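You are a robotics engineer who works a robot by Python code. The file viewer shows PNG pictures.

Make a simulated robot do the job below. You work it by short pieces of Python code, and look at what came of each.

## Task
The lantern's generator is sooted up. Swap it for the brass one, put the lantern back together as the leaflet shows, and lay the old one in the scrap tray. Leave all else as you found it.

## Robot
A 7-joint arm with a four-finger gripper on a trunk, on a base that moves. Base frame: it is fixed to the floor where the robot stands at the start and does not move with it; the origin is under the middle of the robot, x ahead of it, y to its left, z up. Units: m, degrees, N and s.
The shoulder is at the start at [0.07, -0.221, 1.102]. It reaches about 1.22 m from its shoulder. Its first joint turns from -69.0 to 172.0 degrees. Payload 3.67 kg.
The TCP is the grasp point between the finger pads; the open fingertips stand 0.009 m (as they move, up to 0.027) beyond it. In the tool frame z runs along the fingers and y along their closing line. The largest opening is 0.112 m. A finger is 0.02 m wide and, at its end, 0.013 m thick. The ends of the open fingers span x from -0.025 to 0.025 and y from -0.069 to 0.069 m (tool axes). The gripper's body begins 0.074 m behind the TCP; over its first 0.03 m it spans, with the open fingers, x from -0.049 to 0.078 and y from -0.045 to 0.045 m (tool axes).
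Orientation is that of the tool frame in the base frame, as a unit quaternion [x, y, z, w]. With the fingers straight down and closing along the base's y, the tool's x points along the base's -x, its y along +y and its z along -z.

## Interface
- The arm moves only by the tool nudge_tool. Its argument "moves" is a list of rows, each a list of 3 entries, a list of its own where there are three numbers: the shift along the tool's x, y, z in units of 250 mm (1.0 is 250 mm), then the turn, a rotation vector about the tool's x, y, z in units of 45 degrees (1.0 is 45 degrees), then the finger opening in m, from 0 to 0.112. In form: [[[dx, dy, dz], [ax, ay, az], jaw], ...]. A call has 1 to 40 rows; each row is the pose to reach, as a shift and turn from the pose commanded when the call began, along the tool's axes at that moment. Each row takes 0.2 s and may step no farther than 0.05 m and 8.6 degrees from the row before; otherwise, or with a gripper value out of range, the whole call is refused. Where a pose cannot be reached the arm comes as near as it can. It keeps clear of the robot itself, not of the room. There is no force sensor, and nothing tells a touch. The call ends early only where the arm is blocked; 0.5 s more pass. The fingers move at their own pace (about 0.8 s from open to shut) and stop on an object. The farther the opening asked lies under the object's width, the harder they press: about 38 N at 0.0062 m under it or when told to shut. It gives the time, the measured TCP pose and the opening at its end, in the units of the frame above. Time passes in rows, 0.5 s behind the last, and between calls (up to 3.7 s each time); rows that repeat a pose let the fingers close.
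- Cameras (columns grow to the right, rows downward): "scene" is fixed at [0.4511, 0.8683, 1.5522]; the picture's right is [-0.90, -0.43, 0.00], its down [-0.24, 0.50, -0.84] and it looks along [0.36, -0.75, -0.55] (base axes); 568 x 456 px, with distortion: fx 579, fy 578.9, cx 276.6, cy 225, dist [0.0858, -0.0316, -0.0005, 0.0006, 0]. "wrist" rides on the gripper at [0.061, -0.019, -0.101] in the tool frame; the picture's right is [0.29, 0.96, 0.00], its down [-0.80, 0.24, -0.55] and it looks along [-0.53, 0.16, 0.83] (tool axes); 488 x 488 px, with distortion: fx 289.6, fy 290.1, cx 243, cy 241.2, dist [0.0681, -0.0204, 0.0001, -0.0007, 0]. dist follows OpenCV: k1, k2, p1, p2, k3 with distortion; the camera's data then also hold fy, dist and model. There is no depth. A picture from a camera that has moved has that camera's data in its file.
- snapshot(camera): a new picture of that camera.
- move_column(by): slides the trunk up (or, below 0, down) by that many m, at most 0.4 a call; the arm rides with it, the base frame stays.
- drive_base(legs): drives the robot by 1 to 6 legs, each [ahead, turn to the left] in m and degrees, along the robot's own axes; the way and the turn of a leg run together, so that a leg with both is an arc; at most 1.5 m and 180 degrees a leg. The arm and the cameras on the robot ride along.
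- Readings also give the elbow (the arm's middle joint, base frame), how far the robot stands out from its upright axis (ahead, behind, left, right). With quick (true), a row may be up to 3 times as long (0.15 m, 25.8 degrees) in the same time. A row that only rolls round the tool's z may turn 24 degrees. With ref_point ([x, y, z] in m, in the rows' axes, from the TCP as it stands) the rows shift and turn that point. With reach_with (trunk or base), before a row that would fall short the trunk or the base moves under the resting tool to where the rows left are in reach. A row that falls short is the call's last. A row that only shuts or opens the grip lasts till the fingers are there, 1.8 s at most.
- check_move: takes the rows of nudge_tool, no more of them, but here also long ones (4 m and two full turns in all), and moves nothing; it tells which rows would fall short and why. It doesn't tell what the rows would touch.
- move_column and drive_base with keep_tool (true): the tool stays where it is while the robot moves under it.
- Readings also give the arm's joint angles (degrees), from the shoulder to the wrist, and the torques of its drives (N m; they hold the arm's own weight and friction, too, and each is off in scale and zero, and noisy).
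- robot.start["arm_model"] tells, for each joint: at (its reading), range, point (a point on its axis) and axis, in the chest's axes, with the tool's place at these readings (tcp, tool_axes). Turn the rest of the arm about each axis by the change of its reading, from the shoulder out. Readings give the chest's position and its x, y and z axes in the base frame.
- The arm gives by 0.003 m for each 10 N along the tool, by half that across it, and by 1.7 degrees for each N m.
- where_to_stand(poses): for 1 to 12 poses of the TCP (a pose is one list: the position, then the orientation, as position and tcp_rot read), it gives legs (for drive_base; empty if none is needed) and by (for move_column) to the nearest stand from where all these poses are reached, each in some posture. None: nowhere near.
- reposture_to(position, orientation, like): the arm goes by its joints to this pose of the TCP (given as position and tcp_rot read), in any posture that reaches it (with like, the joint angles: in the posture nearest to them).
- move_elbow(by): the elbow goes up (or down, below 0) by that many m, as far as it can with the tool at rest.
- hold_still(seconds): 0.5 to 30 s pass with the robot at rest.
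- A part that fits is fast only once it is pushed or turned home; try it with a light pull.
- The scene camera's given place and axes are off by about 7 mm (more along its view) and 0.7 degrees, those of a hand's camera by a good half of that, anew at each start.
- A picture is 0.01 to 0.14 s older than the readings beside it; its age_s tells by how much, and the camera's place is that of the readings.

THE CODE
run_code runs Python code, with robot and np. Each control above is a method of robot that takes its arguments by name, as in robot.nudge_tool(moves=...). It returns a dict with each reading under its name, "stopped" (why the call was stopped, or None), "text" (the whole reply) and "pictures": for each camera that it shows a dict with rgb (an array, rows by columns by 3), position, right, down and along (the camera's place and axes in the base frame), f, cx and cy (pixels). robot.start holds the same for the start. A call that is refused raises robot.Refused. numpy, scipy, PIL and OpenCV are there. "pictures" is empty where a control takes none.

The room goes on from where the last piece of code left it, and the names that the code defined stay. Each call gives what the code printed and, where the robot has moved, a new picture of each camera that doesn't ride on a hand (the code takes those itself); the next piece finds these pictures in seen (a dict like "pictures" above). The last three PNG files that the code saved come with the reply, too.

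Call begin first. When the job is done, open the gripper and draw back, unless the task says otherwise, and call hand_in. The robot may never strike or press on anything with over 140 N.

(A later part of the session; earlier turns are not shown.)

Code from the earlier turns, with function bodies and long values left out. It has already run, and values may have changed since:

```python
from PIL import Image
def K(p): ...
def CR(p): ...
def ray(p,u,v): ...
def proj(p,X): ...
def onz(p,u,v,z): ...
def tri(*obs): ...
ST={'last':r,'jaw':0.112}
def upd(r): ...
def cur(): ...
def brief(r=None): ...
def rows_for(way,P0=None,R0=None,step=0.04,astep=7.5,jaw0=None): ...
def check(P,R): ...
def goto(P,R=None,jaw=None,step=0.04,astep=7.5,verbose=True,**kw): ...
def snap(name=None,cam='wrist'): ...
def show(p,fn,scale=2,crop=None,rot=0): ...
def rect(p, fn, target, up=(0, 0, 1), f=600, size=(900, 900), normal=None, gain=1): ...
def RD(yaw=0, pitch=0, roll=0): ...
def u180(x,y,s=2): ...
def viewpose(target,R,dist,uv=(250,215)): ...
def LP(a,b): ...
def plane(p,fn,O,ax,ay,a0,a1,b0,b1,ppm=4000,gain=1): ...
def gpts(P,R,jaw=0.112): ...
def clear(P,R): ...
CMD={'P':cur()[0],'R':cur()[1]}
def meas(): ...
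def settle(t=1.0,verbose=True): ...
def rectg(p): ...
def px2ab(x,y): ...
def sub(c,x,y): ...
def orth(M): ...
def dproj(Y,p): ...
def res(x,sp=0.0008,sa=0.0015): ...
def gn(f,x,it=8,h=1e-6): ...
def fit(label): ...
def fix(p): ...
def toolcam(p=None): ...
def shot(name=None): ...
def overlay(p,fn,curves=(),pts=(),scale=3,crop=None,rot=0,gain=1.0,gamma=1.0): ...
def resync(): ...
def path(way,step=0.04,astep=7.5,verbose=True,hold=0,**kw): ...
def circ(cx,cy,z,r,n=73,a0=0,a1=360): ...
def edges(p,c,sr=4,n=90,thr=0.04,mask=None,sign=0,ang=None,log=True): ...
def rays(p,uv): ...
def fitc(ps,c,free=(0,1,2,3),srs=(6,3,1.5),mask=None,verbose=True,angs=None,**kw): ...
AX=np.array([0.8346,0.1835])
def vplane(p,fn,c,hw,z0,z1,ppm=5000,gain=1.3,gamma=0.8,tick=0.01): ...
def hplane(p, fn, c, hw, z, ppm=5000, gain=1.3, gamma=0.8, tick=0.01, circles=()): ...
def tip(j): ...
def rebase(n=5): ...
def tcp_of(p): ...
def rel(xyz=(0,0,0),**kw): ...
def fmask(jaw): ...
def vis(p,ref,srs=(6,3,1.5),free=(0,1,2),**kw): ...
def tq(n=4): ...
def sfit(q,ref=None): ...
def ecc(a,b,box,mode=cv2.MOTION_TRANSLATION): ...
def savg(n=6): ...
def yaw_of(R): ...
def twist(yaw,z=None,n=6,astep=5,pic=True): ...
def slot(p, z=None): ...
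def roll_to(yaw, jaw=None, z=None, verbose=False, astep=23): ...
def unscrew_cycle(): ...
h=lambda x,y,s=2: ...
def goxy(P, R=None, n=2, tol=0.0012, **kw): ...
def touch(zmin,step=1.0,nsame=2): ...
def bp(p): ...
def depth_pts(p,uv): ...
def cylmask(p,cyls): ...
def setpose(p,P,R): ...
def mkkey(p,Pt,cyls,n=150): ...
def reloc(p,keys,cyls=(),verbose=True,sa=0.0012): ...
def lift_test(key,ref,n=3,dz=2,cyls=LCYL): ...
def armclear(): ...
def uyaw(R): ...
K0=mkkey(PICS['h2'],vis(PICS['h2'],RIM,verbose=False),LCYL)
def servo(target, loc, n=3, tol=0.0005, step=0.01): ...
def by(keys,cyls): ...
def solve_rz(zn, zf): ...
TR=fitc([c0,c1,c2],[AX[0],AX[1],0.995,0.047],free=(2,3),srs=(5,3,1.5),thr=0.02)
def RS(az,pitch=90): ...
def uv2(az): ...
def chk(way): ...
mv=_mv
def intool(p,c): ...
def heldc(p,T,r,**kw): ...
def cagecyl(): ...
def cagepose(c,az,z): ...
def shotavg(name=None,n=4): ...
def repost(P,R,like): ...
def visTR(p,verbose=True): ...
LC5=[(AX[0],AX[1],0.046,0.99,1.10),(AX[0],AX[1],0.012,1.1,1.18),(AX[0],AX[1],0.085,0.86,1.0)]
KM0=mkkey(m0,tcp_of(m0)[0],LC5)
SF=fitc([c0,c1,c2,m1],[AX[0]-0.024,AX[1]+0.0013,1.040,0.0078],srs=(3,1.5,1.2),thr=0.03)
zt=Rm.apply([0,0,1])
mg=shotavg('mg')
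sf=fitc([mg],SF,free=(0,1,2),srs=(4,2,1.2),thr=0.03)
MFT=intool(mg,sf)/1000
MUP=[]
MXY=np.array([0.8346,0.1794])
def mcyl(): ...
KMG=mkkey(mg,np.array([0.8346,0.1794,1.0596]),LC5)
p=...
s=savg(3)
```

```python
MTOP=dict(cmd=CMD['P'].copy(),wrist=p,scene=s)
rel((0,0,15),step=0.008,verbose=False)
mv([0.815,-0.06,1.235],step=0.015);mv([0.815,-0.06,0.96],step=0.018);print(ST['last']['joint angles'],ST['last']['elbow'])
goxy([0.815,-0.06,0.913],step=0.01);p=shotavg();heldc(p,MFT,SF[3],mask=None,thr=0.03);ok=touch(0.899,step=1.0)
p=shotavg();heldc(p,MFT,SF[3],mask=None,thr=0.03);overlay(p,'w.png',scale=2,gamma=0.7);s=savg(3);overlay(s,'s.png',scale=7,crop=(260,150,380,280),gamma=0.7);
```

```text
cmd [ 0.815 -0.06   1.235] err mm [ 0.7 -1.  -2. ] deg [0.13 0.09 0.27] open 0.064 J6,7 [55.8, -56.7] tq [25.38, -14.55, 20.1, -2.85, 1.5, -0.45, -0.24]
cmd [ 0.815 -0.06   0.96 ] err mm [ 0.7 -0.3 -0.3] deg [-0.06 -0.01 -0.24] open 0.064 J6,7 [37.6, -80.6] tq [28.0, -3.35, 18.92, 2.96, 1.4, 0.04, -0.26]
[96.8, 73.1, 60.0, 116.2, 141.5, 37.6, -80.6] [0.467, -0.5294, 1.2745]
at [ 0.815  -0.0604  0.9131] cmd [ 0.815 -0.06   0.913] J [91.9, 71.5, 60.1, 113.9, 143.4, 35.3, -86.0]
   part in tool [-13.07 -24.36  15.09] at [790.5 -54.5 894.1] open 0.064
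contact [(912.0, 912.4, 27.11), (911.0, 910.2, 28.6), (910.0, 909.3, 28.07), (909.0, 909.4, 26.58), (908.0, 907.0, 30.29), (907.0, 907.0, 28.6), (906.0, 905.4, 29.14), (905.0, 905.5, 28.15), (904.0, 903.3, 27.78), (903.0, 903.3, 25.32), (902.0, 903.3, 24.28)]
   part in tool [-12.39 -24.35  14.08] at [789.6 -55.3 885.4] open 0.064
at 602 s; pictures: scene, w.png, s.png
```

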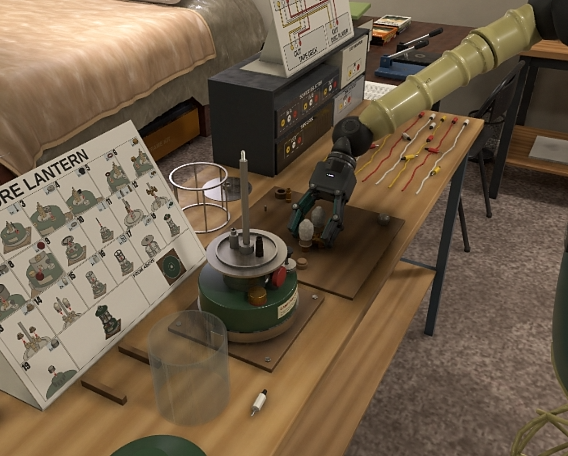

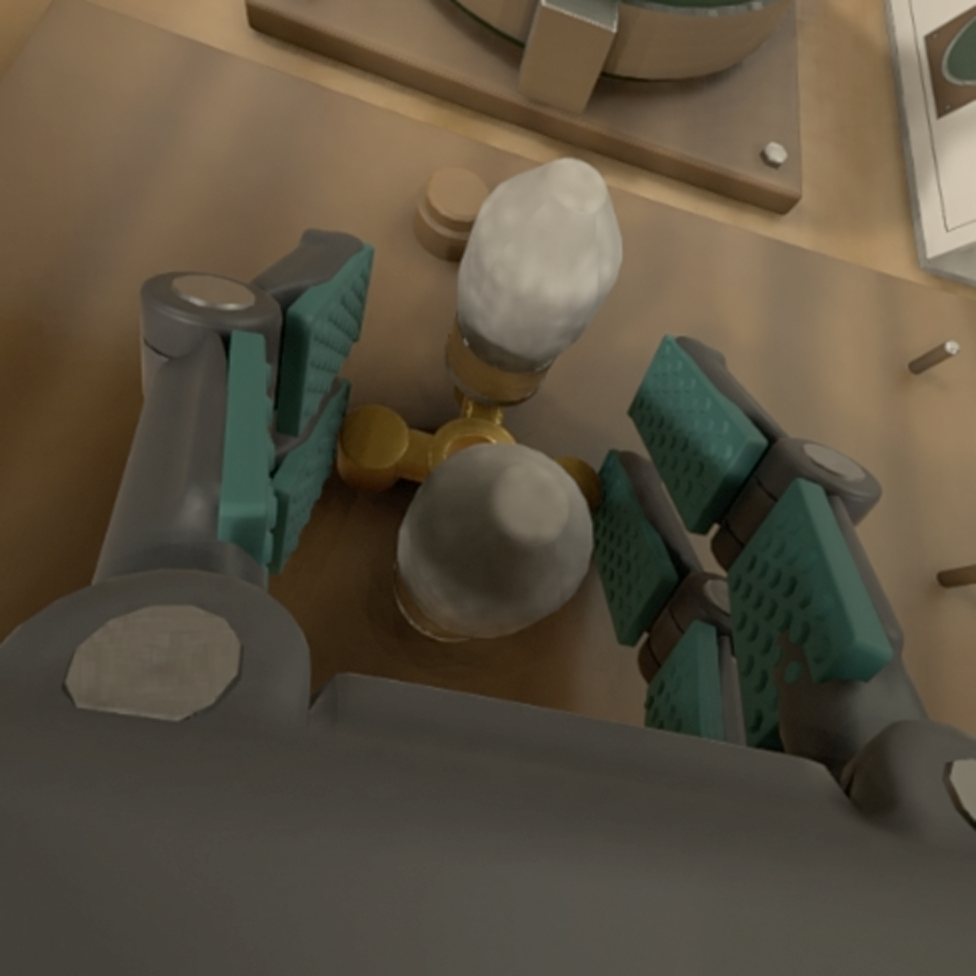

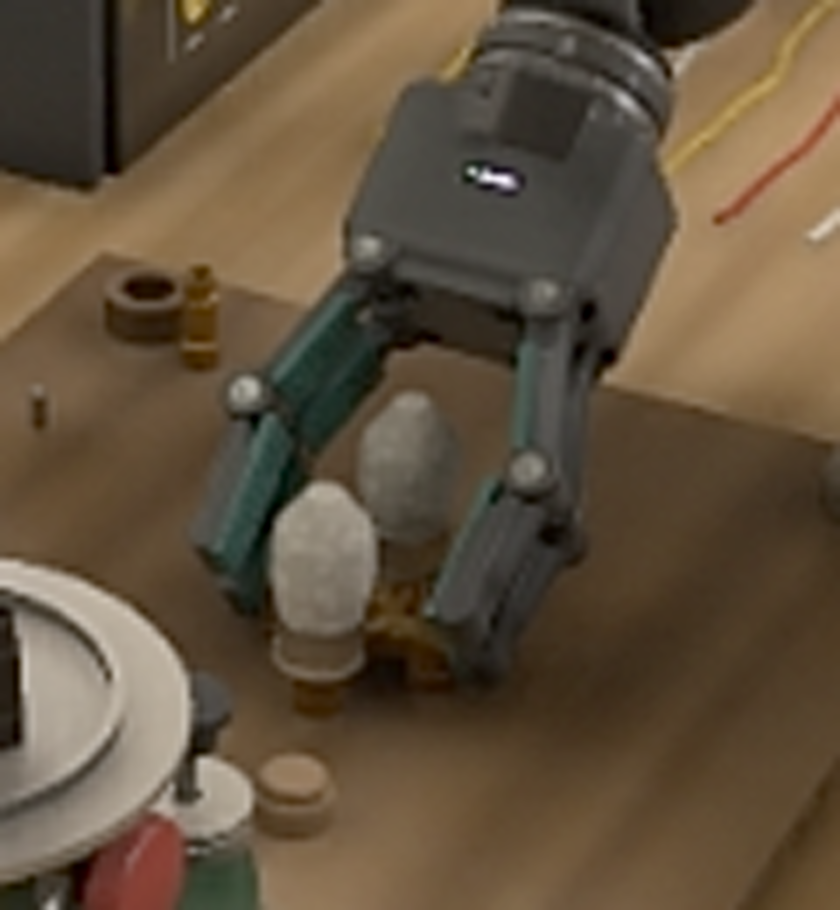

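```python
rel((0,0,2.0),verbose=False);MFD=dict(cmd=CMD['P'].copy(),R=CMD['R'],held=shotavg())
mv(jaw=0.078,hold=3);settle(0.5);MFD['open']=shotavg();heldc(MFD['open'],MFT,SF[3],mask=None,thr=0.03)
mv(CMD['P']-0.03*zt+[0,0,0.003],step=0.008);MFD['back']=shotavg()
mv(CMD['P']-0.06*zt+[0,0,0.02],step=0.02);mv([0.80,-0.10,1.12],RD(-93,0),step=0.03,jaw=0.112)
mv([0.74,0.05,1.15],RD(-20,10));mv([0.752,0.187,1.12],RD(-3,25));mv([0.772,0.187,1.05],RD(-3,36),step=0.02);settle(0.5,False)
LC6=[(AX[0],AX[1],0.035,0.99,1.04),(AX[0],AX[1],0.012,1.0,1.18),(AX[0],AX[1],0.085,0.86,1.0)]
n0=reloc(shotavg('n0'),[KM0,K0],LC6);visTR(n0)
GX=np.array([SF[0]-0.0002,SF[1]+0.0002])
vplane(n0,'w.png',GX,0.035,0.985,1.055,14000,gain=1.6,gamma=0.6,tick=0.005)
overlay(MFD['back'],'l.png',scale=2,gamma=0.7);
```

```text
cmd [ 0.815 -0.06   0.904] err mm [-0.3 -1.3 -1. ] deg [ 0.13  0.02 -0.31] open 0.078 J6,7 [35.0, -87.1] tq [27.44, -0.39, 18.29, 3.71, 1.04, 0.39, -0.26]
   settled err [-0.2 -1.3 -1. ] [ 0.13  0.02 -0.31] open 0.078
   part in tool [-11.74 -24.28  12.96] at [789.5 -55.5 886.2] open 0.078
cmd [ 0.8135 -0.0845  0.9242] err mm [-1.1 -0.7  0.2] deg [ 0.13  0.02 -0.31] open 0.078 J6,7 [38.5, -86.6] tq [26.53, -2.79, 17.48, 3.42, 1.45, 0.14, -0.3]
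cmd [ 0.8104 -0.1336  0.9786] err mm [-1.1  0.4  0.3] deg [ 0.12 -0.05 -0.17] open 0.078 J6,7 [46.8, -83.8] tq [23.71, -3.38, 20.05, 2.7, 1.31, 0.2, -0.36]
cmd [ 0.8  -0.1   1.12] err mm [ 0.3 -0.4 -0.3] deg [-0.08 -0.08  0.08] open 0.112 J6,7 [81.3, -28.7] tq [28.35, -14.81, 17.4, -4.37, 0.33, 0.32, -0.33]
cmd [0.74 0.05 1.15] err mm [0.5 1.7 1. ] deg [-0.1   0.11  0.21] open 0.112 J6,7 [79.3, -76.1] tq [30.52, -8.15, 16.71, -5.37, 0.07, 0.44, -0.34]
cmd [0.752 0.187 1.12 ] err mm [-0.7  2.2 -0.6] deg [-0.08 -0.18  0.17] open 0.112 J6,7 [74.8, -69.5] tq [33.89, -2.33, 15.86, -4.8, -0.14, 0.72, -0.37]
cmd [0.772 0.187 1.05 ] err mm [-1.3 -1.6 -1.3] deg [ 0.23 -0.01  0.06] open 0.112 J6,7 [77.1, -57.8] tq [36.86, 0.49, 15.25, -0.78, -0.68, 1.1, -0.03]
  reloc n 87 med 0.09 tcp [ 771.79  187.09 1048.73] sd [0.09 0.18 0.18] cmd [ 772.  187. 1050.] tilt [0.24 0.03 0.16]
  TR tcp [ 771.57  187.21 1049.55] cmd [ 772.  187. 1050.] tq 36.3
at 616 s; pictures: scene, w.png, l.png
```

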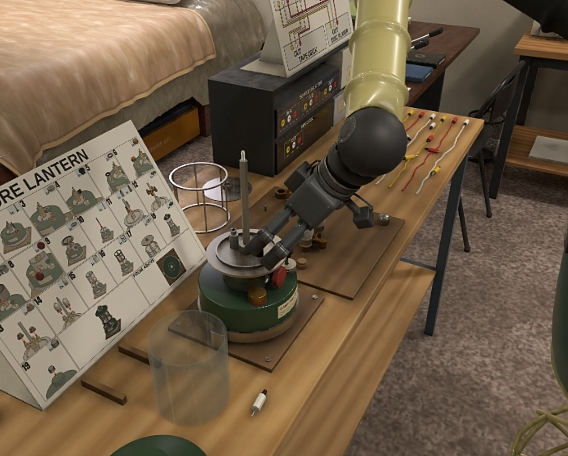

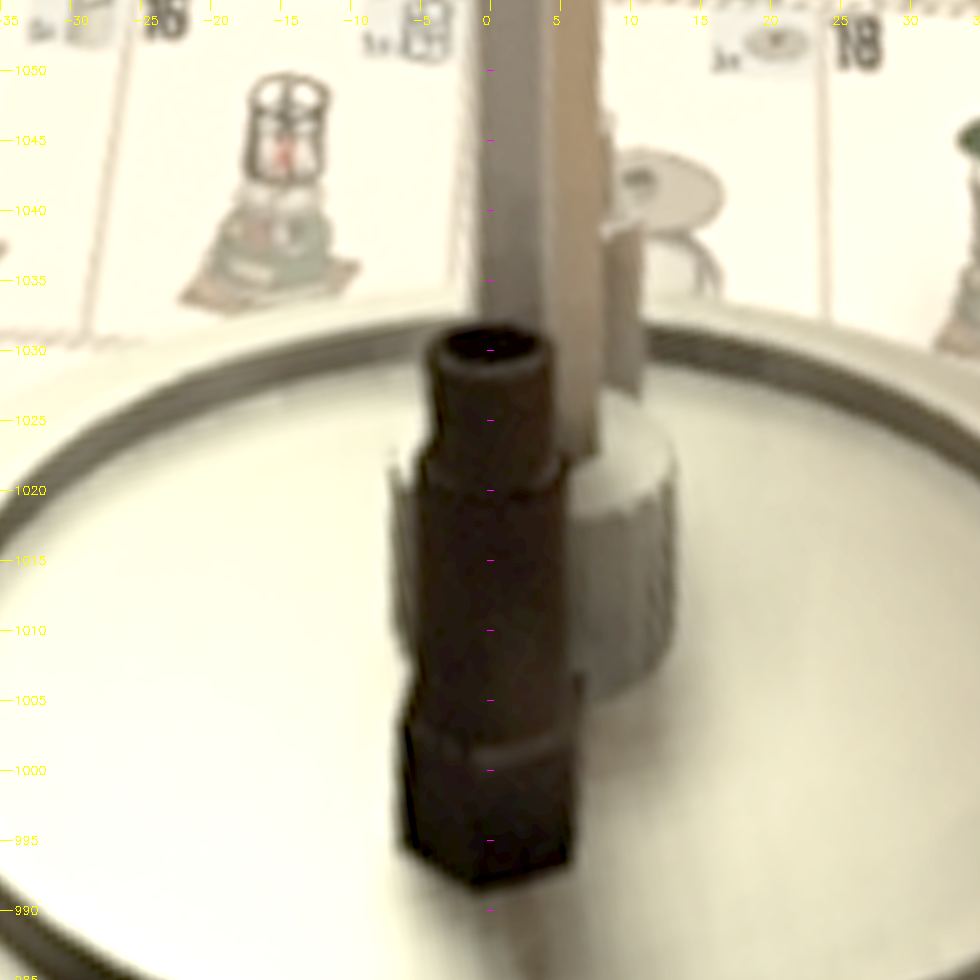

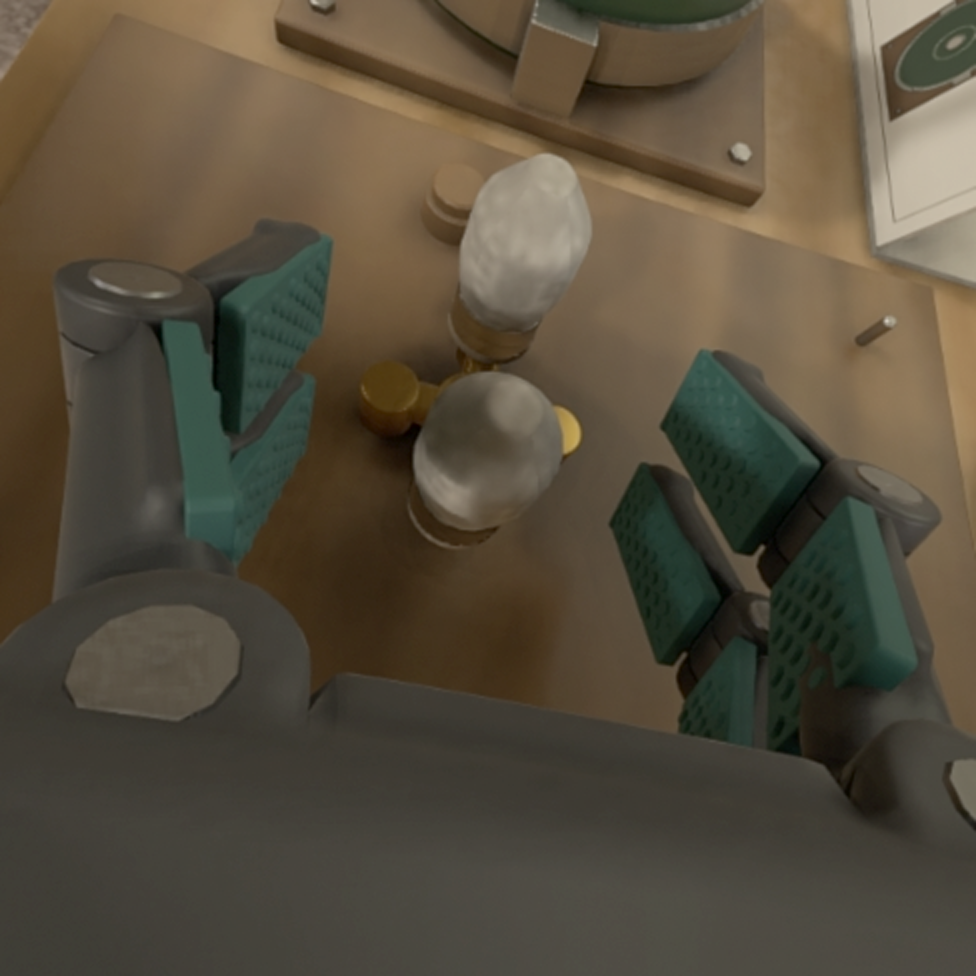

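```python
KN0=mkkey(n0,tcp_of(n0)[0],LC6)
Rg=RD(-3.6,12);zg=Rg.apply([0,0,1]);xg=Rg.apply([1,0,0])
def genpose(xy,z,R=Rg,off=0.019): return np.r_[xy,z]-0.027*R.apply([0,0,1])+off*R.apply([1,0,0])
PG=genpose(GX,1.0095);print(PG)
mv(PG-0.045*zg+[-0.012,0,0],Rg,jaw=0.04,step=0.02,astep=6);settle(0.5,False);n1=reloc(shotavg('n1'),[KN0,KM0,K0],LC6);visTR(n1)
GT=np.array([GX[0],GX[1],1.030,0.0045]);fitc([n1,n0],GT,srs=(2,1.2),thr=0.02)
overlay(n1,'w.png',scale=2.5,gamma=0.7,rot=180,curves=[circ(*TR),circ(*GT)]);s=savg(3);overlay(s,'s.png',scale=5,crop=(180,80,360,300),gamma=0.7);
```

```text
key feats 79 on leaflet 73
[0.7864 0.1866 1.032 ]
cmd [0.7651 0.1872 1.076 ] err mm [0.6 0.3 0.1] deg [ 0.26 -0.07  0.05] open 0.0403 J6,7 [71.2, -78.8] tq [38.99, -0.1, 16.45, -3.38, -0.09, 0.37, -0.25]
reloc failed 3
  TR tcp [ 763.99  188.06 1076.76] cmd [ 765.1   187.15 1075.98] tq 37.59
circle [ 811.35  185.13 1029.6     4.57] n [76, 85] med px 0.13
at 618 s; pictures: scene, w.png, s.png
```

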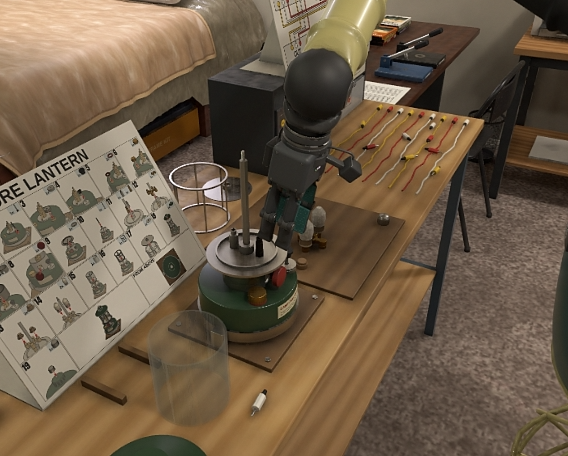

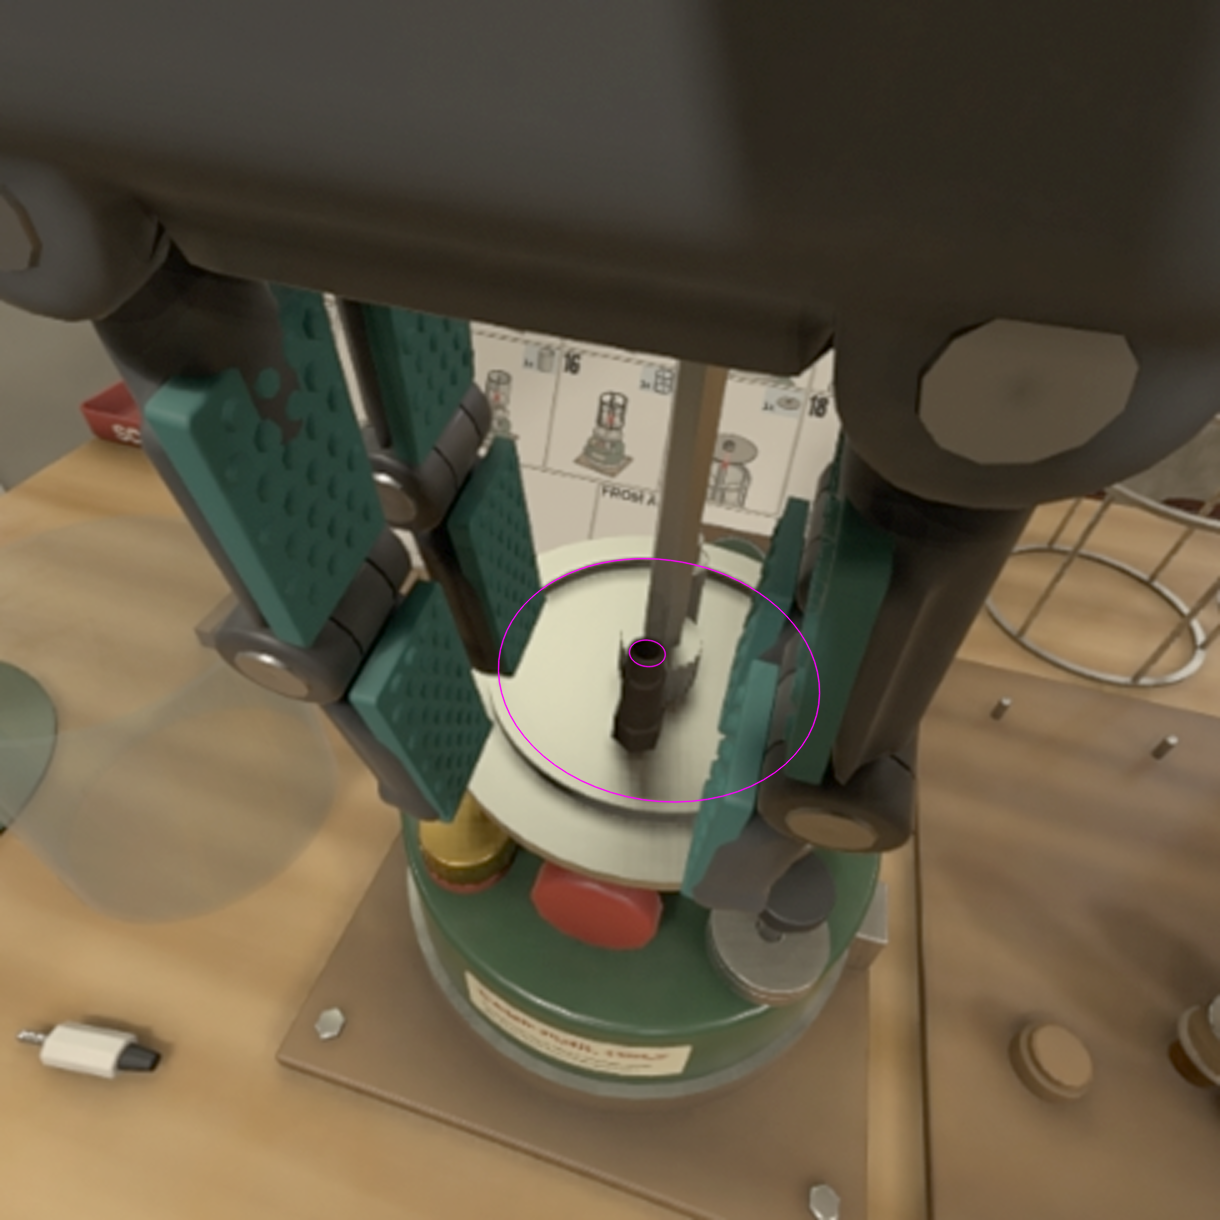

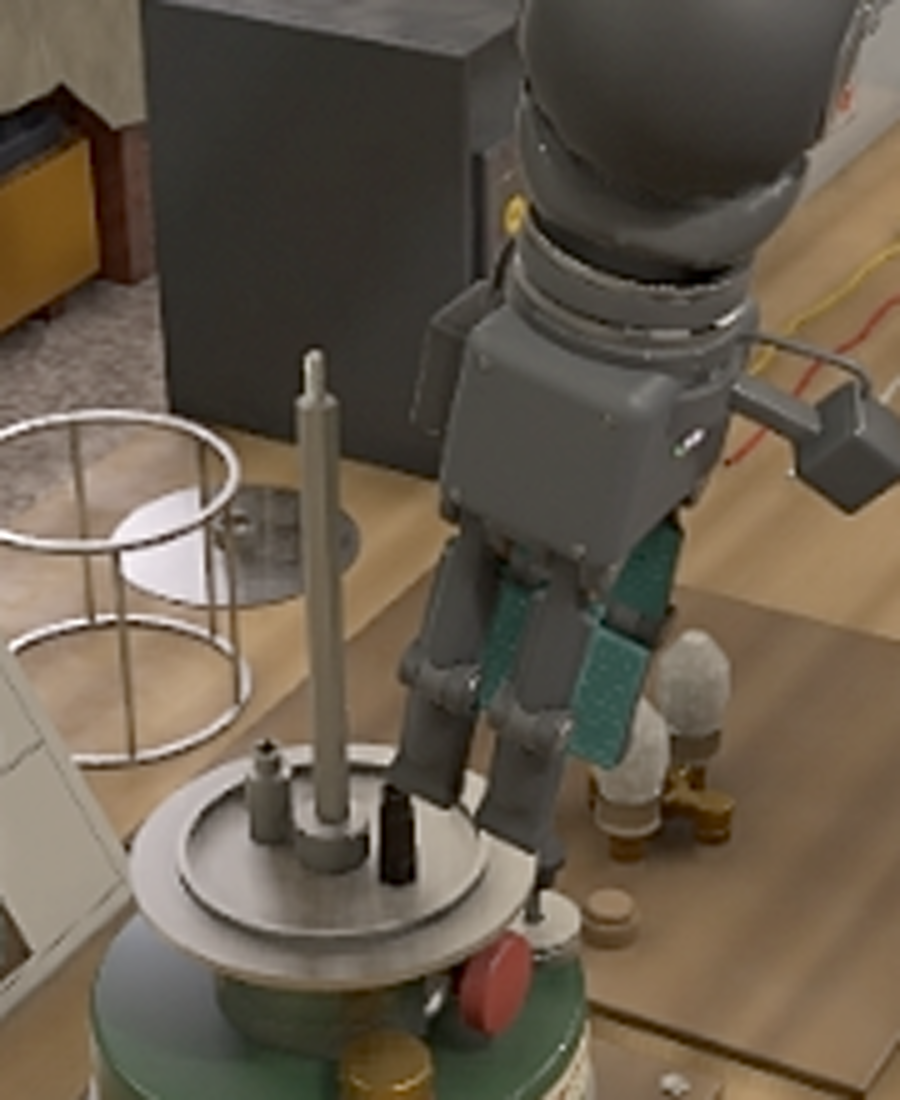

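```python
GT=np.array([GX[0],GX[1],1.0296,0.00457])
def visG(p):
    c=fitc([p],GT,free=(0,1),srs=(3,1.5,1.2),thr=0.02,verbose=False);P=tcp_of(p)[0];Pt=P-(c[:3]-GT[:3]);print('  G tcp',(Pt*1000).round(2),'read',(P*1000).round(2),'cmd',(p['cmd'][0]*1000).round(2));return Pt
mv(PG-0.015*zg+[-0.003,0,0],step=0.008);settle(0.5,False);p=shotavg('n2');visG(p);visTR(p)
mv(PG+[0,0,0.0005],jaw=0.034,step=0.004);settle(0.5,False);p=shotavg('n3');visG(p);visTR(p)
overlay(p,'w.png',scale=2.5,gamma=0.7,rot=180,curves=[circ(*TR),circ(*GT)]);s=savg(3);overlay(s,'s.png',scale=7,crop=(200,130,330,290),gamma=0.7);
```

```text
cmd [0.7803 0.1868 1.0466] err mm [-0.   0.  -0.4] deg [ 0.26 -0.07  0.05] open 0.0403 J6,7 [69.6, -79.2] tq [39.81, -0.65, 17.12, -3.37, 0.27, 0.33, -0.24]
  G tcp [ 779.97  186.91 1045.49] read [ 780.15  186.27 1045.49] cmd [ 780.33  186.76 1046.63]
  TR tcp [ 779.95  186.75 1046.48] cmd [ 780.33  186.76 1046.63] tq 39.71
cmd [0.7864 0.1866 1.0325] err mm [ 0.4  0.6 -0.4] deg [ 0.13 -0.06  0.16] open 0.0342 J6,7 [68.8, -79.2] tq [40.03, 1.21, 17.13, -2.34, 0.0, 0.46, -0.26]
  G tcp [ 784.56  187.54 1031.59] read [ 785.97  186.64 1031.59] cmd [ 786.44  186.56 1032.46]
  TR tcp [ 785.99  187.63 1031.32] cmd [ 786.44  186.56 1032.46] tq 39.18
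at 621 s; pictures: scene, w.png, s.png
```

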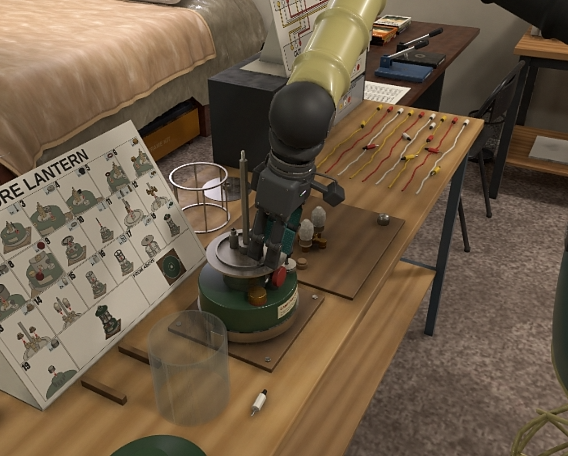

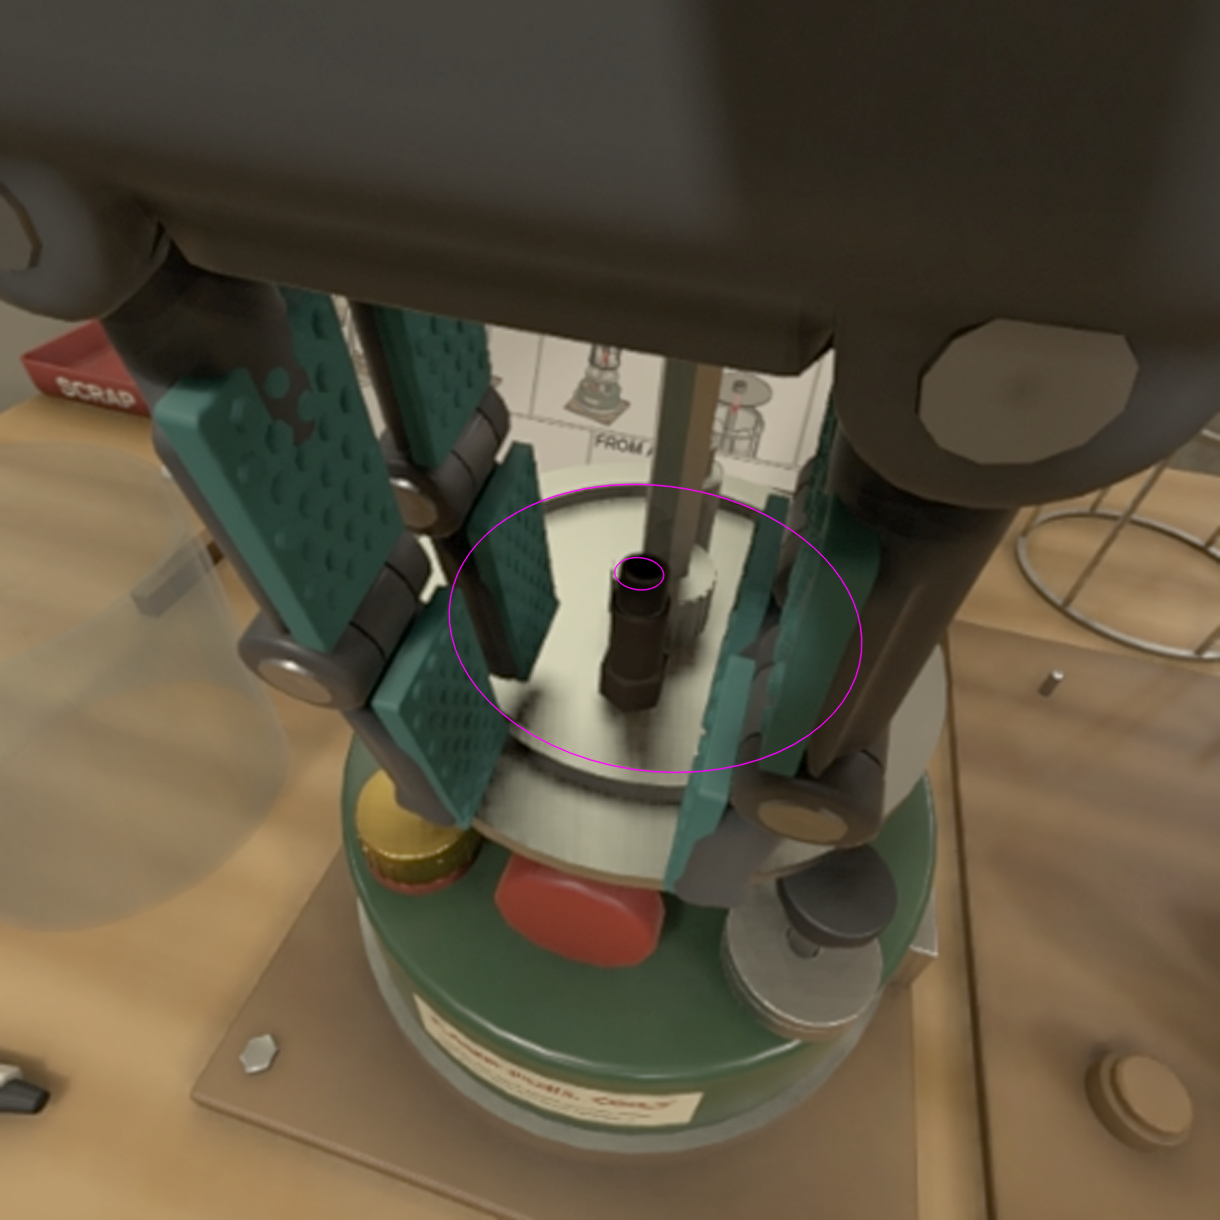

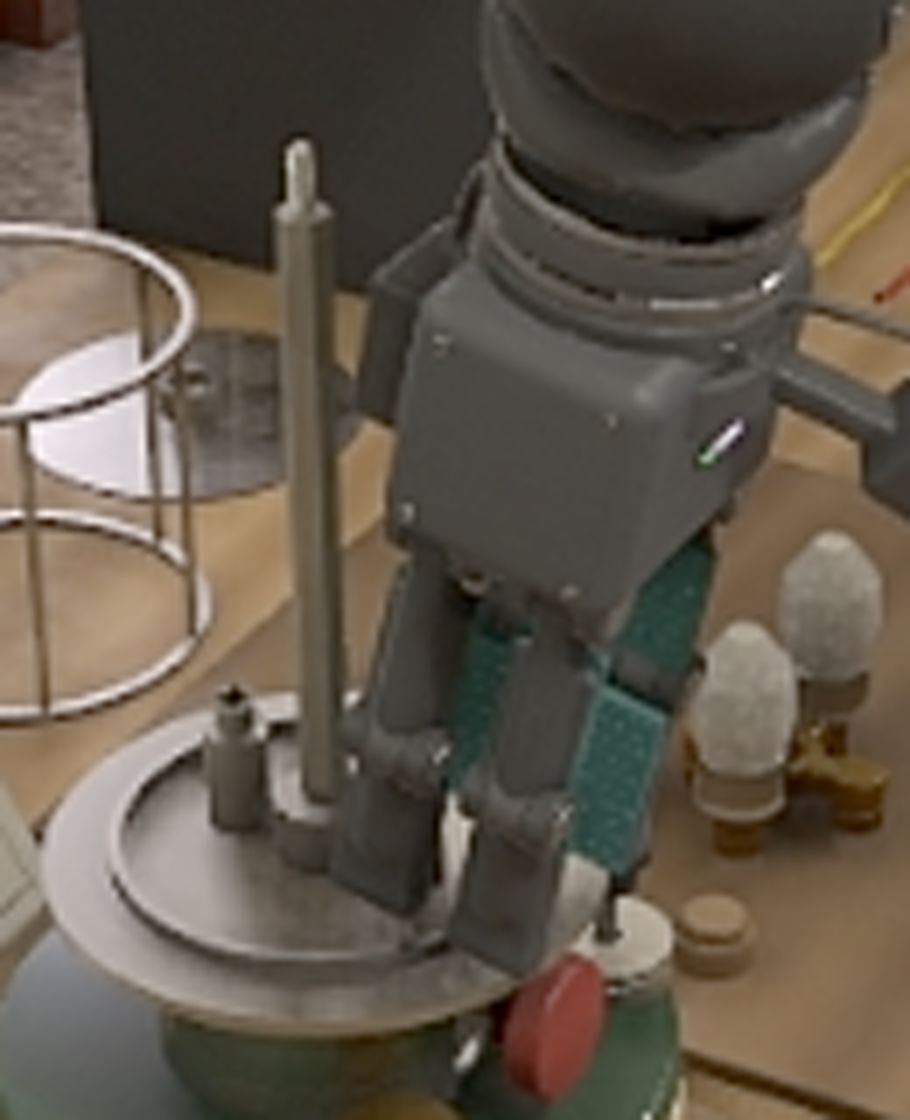

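```python
rel((0.5,-0.9,0.6),verbose=False);settle(0.5,False);p=shotavg('n4');visG(p);visTR(p)
mv(jaw=0.004,hold=3);settle(0.5);ng=shotavg('ng');t0=tq(3);sg0=savg(4);print(cur()[0])
for dz in (2,2):
    rel((0,0,dz),verbose=False);t=tq(2);print('cmd',CMD['P'][2],'meas',cur()[0],'dtq',(t-t0).round(1))
p=shotavg();sg1=savg(4)
Image.fromarray(np.hstack([overlay(q,None,scale=4,crop=(130,60,350,340),gamma=0.6,rot=180) for q in (ng,p)])).save('w.png')
Image.fromarray(np.hstack([overlay(q,None,scale=9,crop=(220,210,300,285),gamma=0.7) for q in (sg0,sg1)])).save('s.png')
```

```text
G tcp [ 785.34  186.29 1032.44] read [ 786.38  186.28 1032.44] cmd [ 786.94  185.66 1033.06]
  TR tcp [ 786.42  186.55 1032.52] cmd [ 786.94  185.66 1033.06] tq 39.09
cmd [0.7869 0.1857 1.0331] err mm [ 0.8 -0.4  2.3] deg [ 0.14 -0.06  0.04] open 0.0117 J6,7 [68.8, -79.5] tq [40.06, 0.62, 17.03, -1.84, -0.02, 0.71, -0.45]
   settled err [ 0.8 -0.4  2.3] [ 0.14 -0.06  0.04] open 0.0117
[0.7877 0.1853 1.0354]
cmd 1.0350596630942752 meas [0.7879 0.1847 1.035 ] dtq [-0.   1.1 -0.1  0.5  0.2  0.5 -0.1]
cmd 1.0370596630942752 meas [0.7871 0.1849 1.0373] dtq [ 0.7  0.2 -0.8  0.6  0.1  0.3 -0.1]
at 629 s; pictures: scene, w.png, s.png
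```

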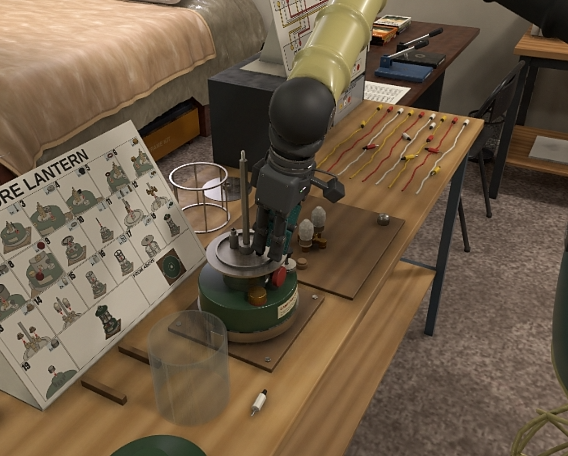

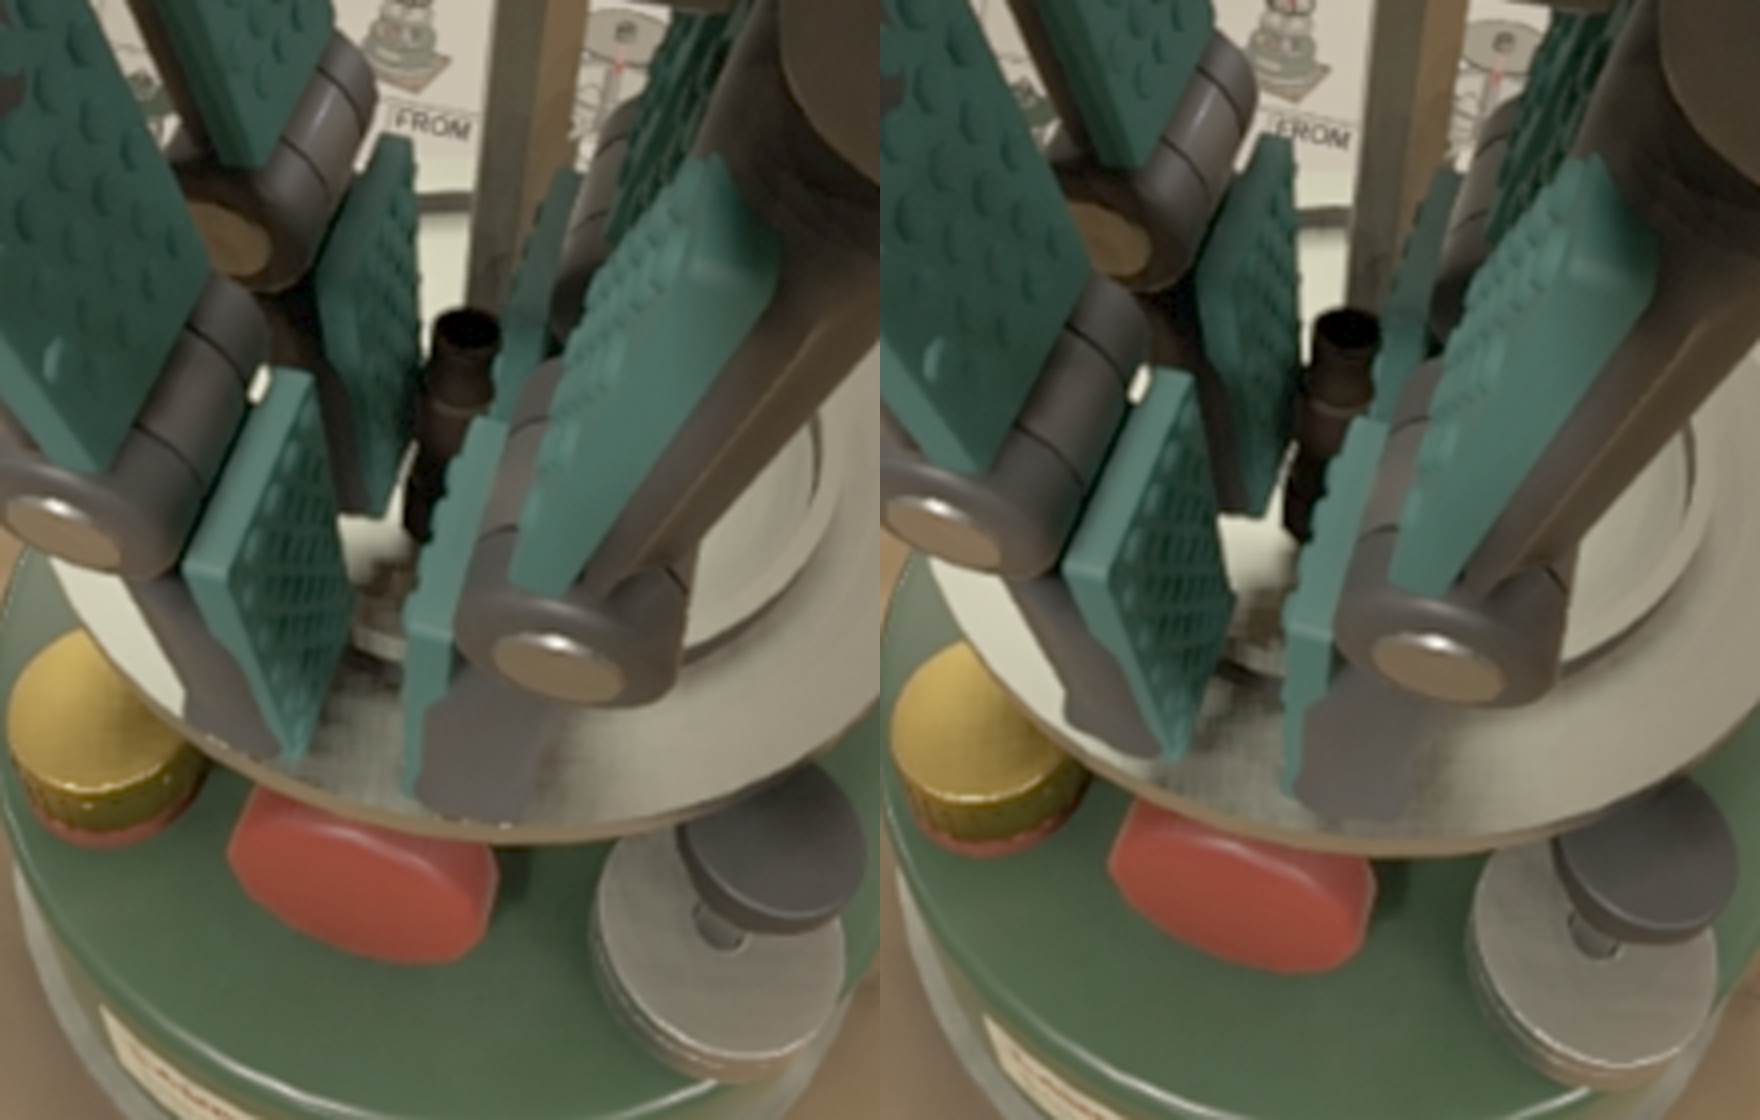

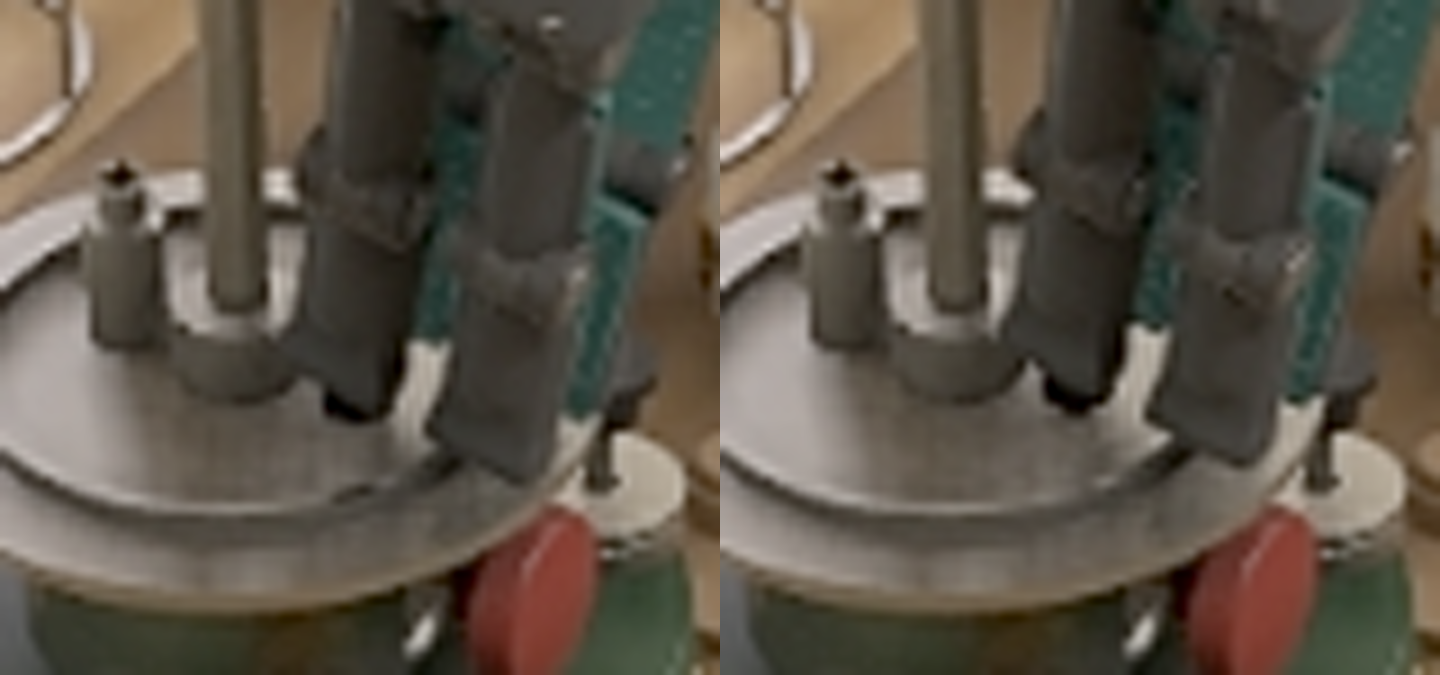

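```python
GUP=[(0,ng,sg0),(4,p,sg1)];zz=4
for dz in (4,4,4,4,6):
    rel((0,0,dz),step=0.003,verbose=False);zz+=dz;settle(0.5,False);GUP.append((zz,shotavg(),savg(3)));print(zz,cur()[0],ST['last']['opening'])
Image.fromarray(np.hstack([overlay(g[1],None,scale=5,crop=(190,160,280,290),gamma=0.6,rot=180) for g in GUP[3:]])).save('w.png')
Image.fromarray(np.hstack([overlay(g[2],None,scale=9,crop=(235,210,285,275),gamma=0.7) for g in GUP[3:]])).save('s.png')
```

```text
8 [0.7867 0.185  1.0411] 0.0117
12 [0.7874 0.1849 1.0431] 0.0117
16 [0.7874 0.1859 1.0486] 0.0117
20 [0.7871 0.1861 1.0518] 0.0117
26 [0.7874 0.1846 1.0592] 0.0117
at 635 s; pictures: scene, w.png, s.png
```

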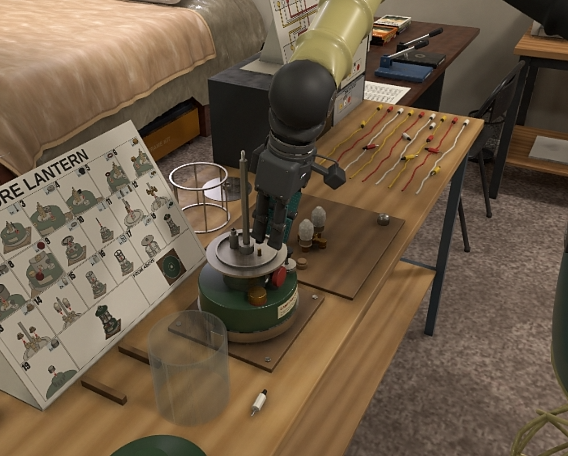

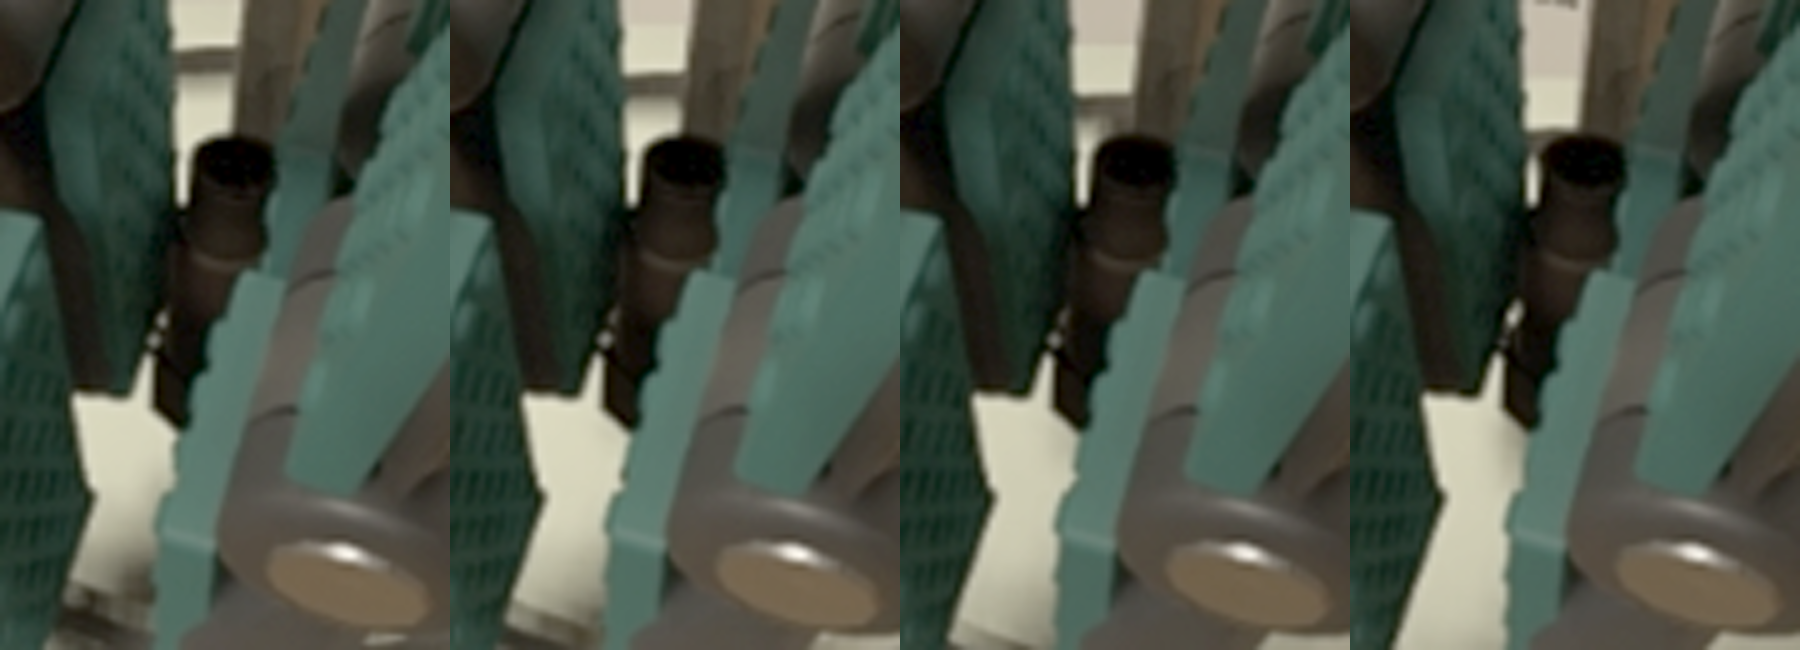

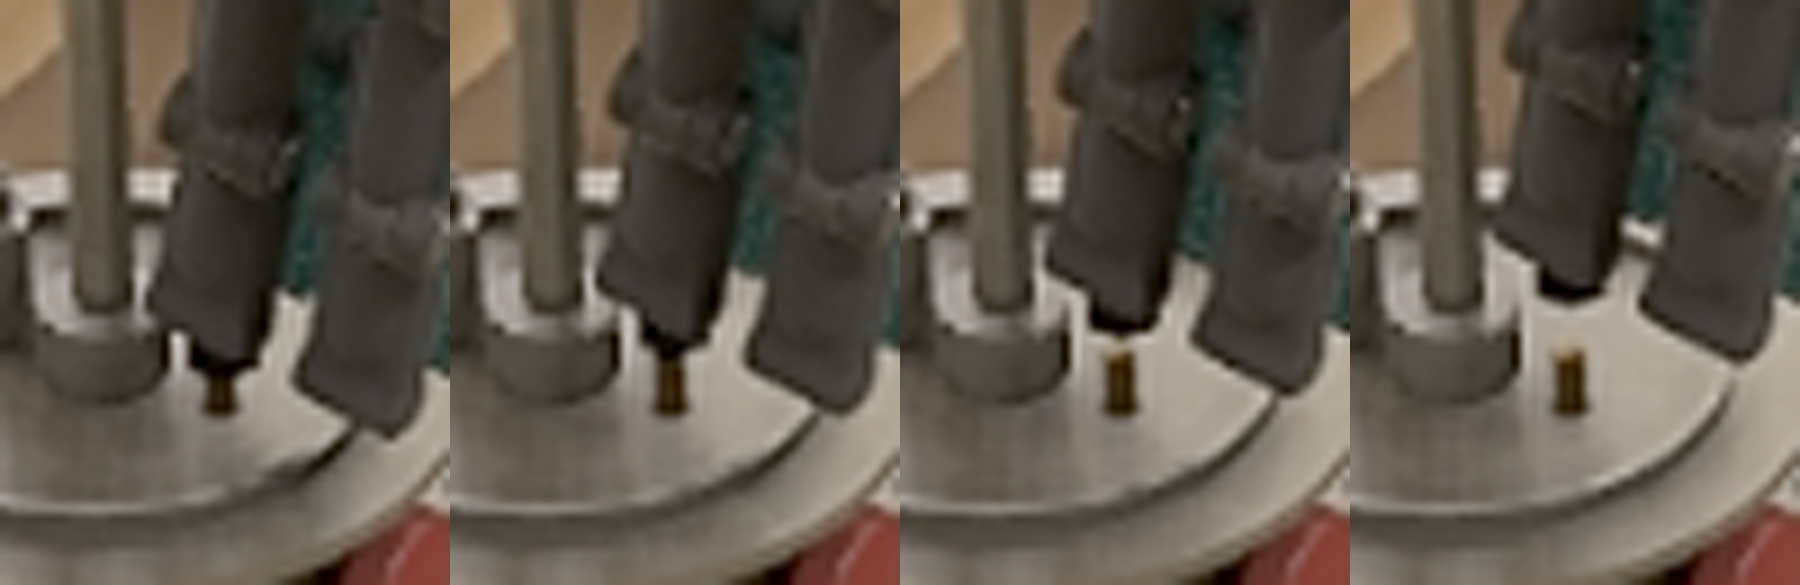

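```python
GTOP=CMD['P'].copy()
mv(CMD['P']+[-0.03,0,0.02],step=0.012);mv([0.735,0.15,1.12],step=0.025);mv([0.76,-0.21,1.10],step=0.035)
Pp=genpose([0.80,-0.212],0.868+0.0155);mv(Pp+[0,0,0.05],step=0.03);goxy(Pp+[0,0,0.008],step=0.012);print(Pp);ok=touch(Pp[2]-0.005,step=1.0)
assert ok
rel((0,0,2.0),verbose=False);OLD=dict(cmd=CMD['P'].copy(),held=shotavg())
mv(jaw=0.034,hold=3);settle(0.5);OLD['open']=shotavg();rel((0,0,45),step=0.008);OLD['up']=shotavg()
Image.fromarray(np.hstack([overlay(OLD[k],None,scale=2,gamma=0.7,rot=180) for k in('open','up')])).save('w.png')
```

```text
cmd [0.7569 0.1857 1.0791] err mm [-0.2 -1.8  1.3] deg [ 0.13 -0.06  0.16] open 0.0117 J6,7 [71.0, -78.2] tq [35.93, -1.11, 17.94, -3.4, -0.01, 0.67, -0.32]
cmd [0.735 0.15  1.12 ] err mm [ 0.2 -1.3  0.5] deg [0.15 0.05 0.04] open 0.0117 J6,7 [73.2, -80.4] tq [34.74, -5.42, 15.97, -4.11, 0.06, 0.52, -0.39]
cmd [ 0.76 -0.21  1.1 ] err mm [-0.9  0.4 -0.1] deg [ 0.13 -0.06  0.16] open 0.0117 J6,7 [82.6, -125.0] tq [19.21, -18.21, 18.26, -1.41, 0.13, 0.23, -0.27]
cmd [ 0.7758 -0.2105  0.956 ] err mm [-1.1 -1.1 -2.2] deg [0.15 0.05 0.04] open 0.0117 J6,7 [67.5, -121.1] tq [21.52, -14.55, 18.24, 3.22, 0.04, 0.34, -0.23]
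at [ 0.776  -0.2111  0.9145] cmd [ 0.776  -0.2114  0.915 ] J [113.6, 76.4, 45.3, 128.3, 69.4, 63.3, -119.1]
[ 0.7758 -0.2105  0.906 ]
contact [(914.0, 914.0, 22.16), (913.0, 912.3, 23.83), (912.0, 910.9, 22.02), (911.0, 910.2, 23.33), (910.0, 909.7, 23.0), (909.0, 908.1, 22.02), (908.0, 906.8, 23.44), (907.0, 906.3, 21.72), (906.0, 906.6, 23.12), (905.0, 903.5, 24.81), (904.0, 903.5, 23.34), (903.0, 903.5, 20.96)]
cmd [ 0.776  -0.2114  0.905 ] err mm [-0.7 -0.8 -0.2] deg [0.15 0.05 0.04] open 0.0334 J6,7 [62.2, -118.7] tq [23.75, -11.33, 15.52, 1.5, 0.08, 0.11, -0.42]
   settled err [-0.7 -0.8 -0.3] [0.15 0.05 0.04] open 0.0334
cmd [ 0.776  -0.2114  0.95  ] err mm [ 1.1 -1.1 -1.3] deg [0.15 0.05 0.04] open 0.0334 J6,7 [66.6, -120.8] tq [20.91, -15.83, 17.51, 0.92, 0.04, 0.05, -0.11]
at 654 s; pictures: scene, w.png
```

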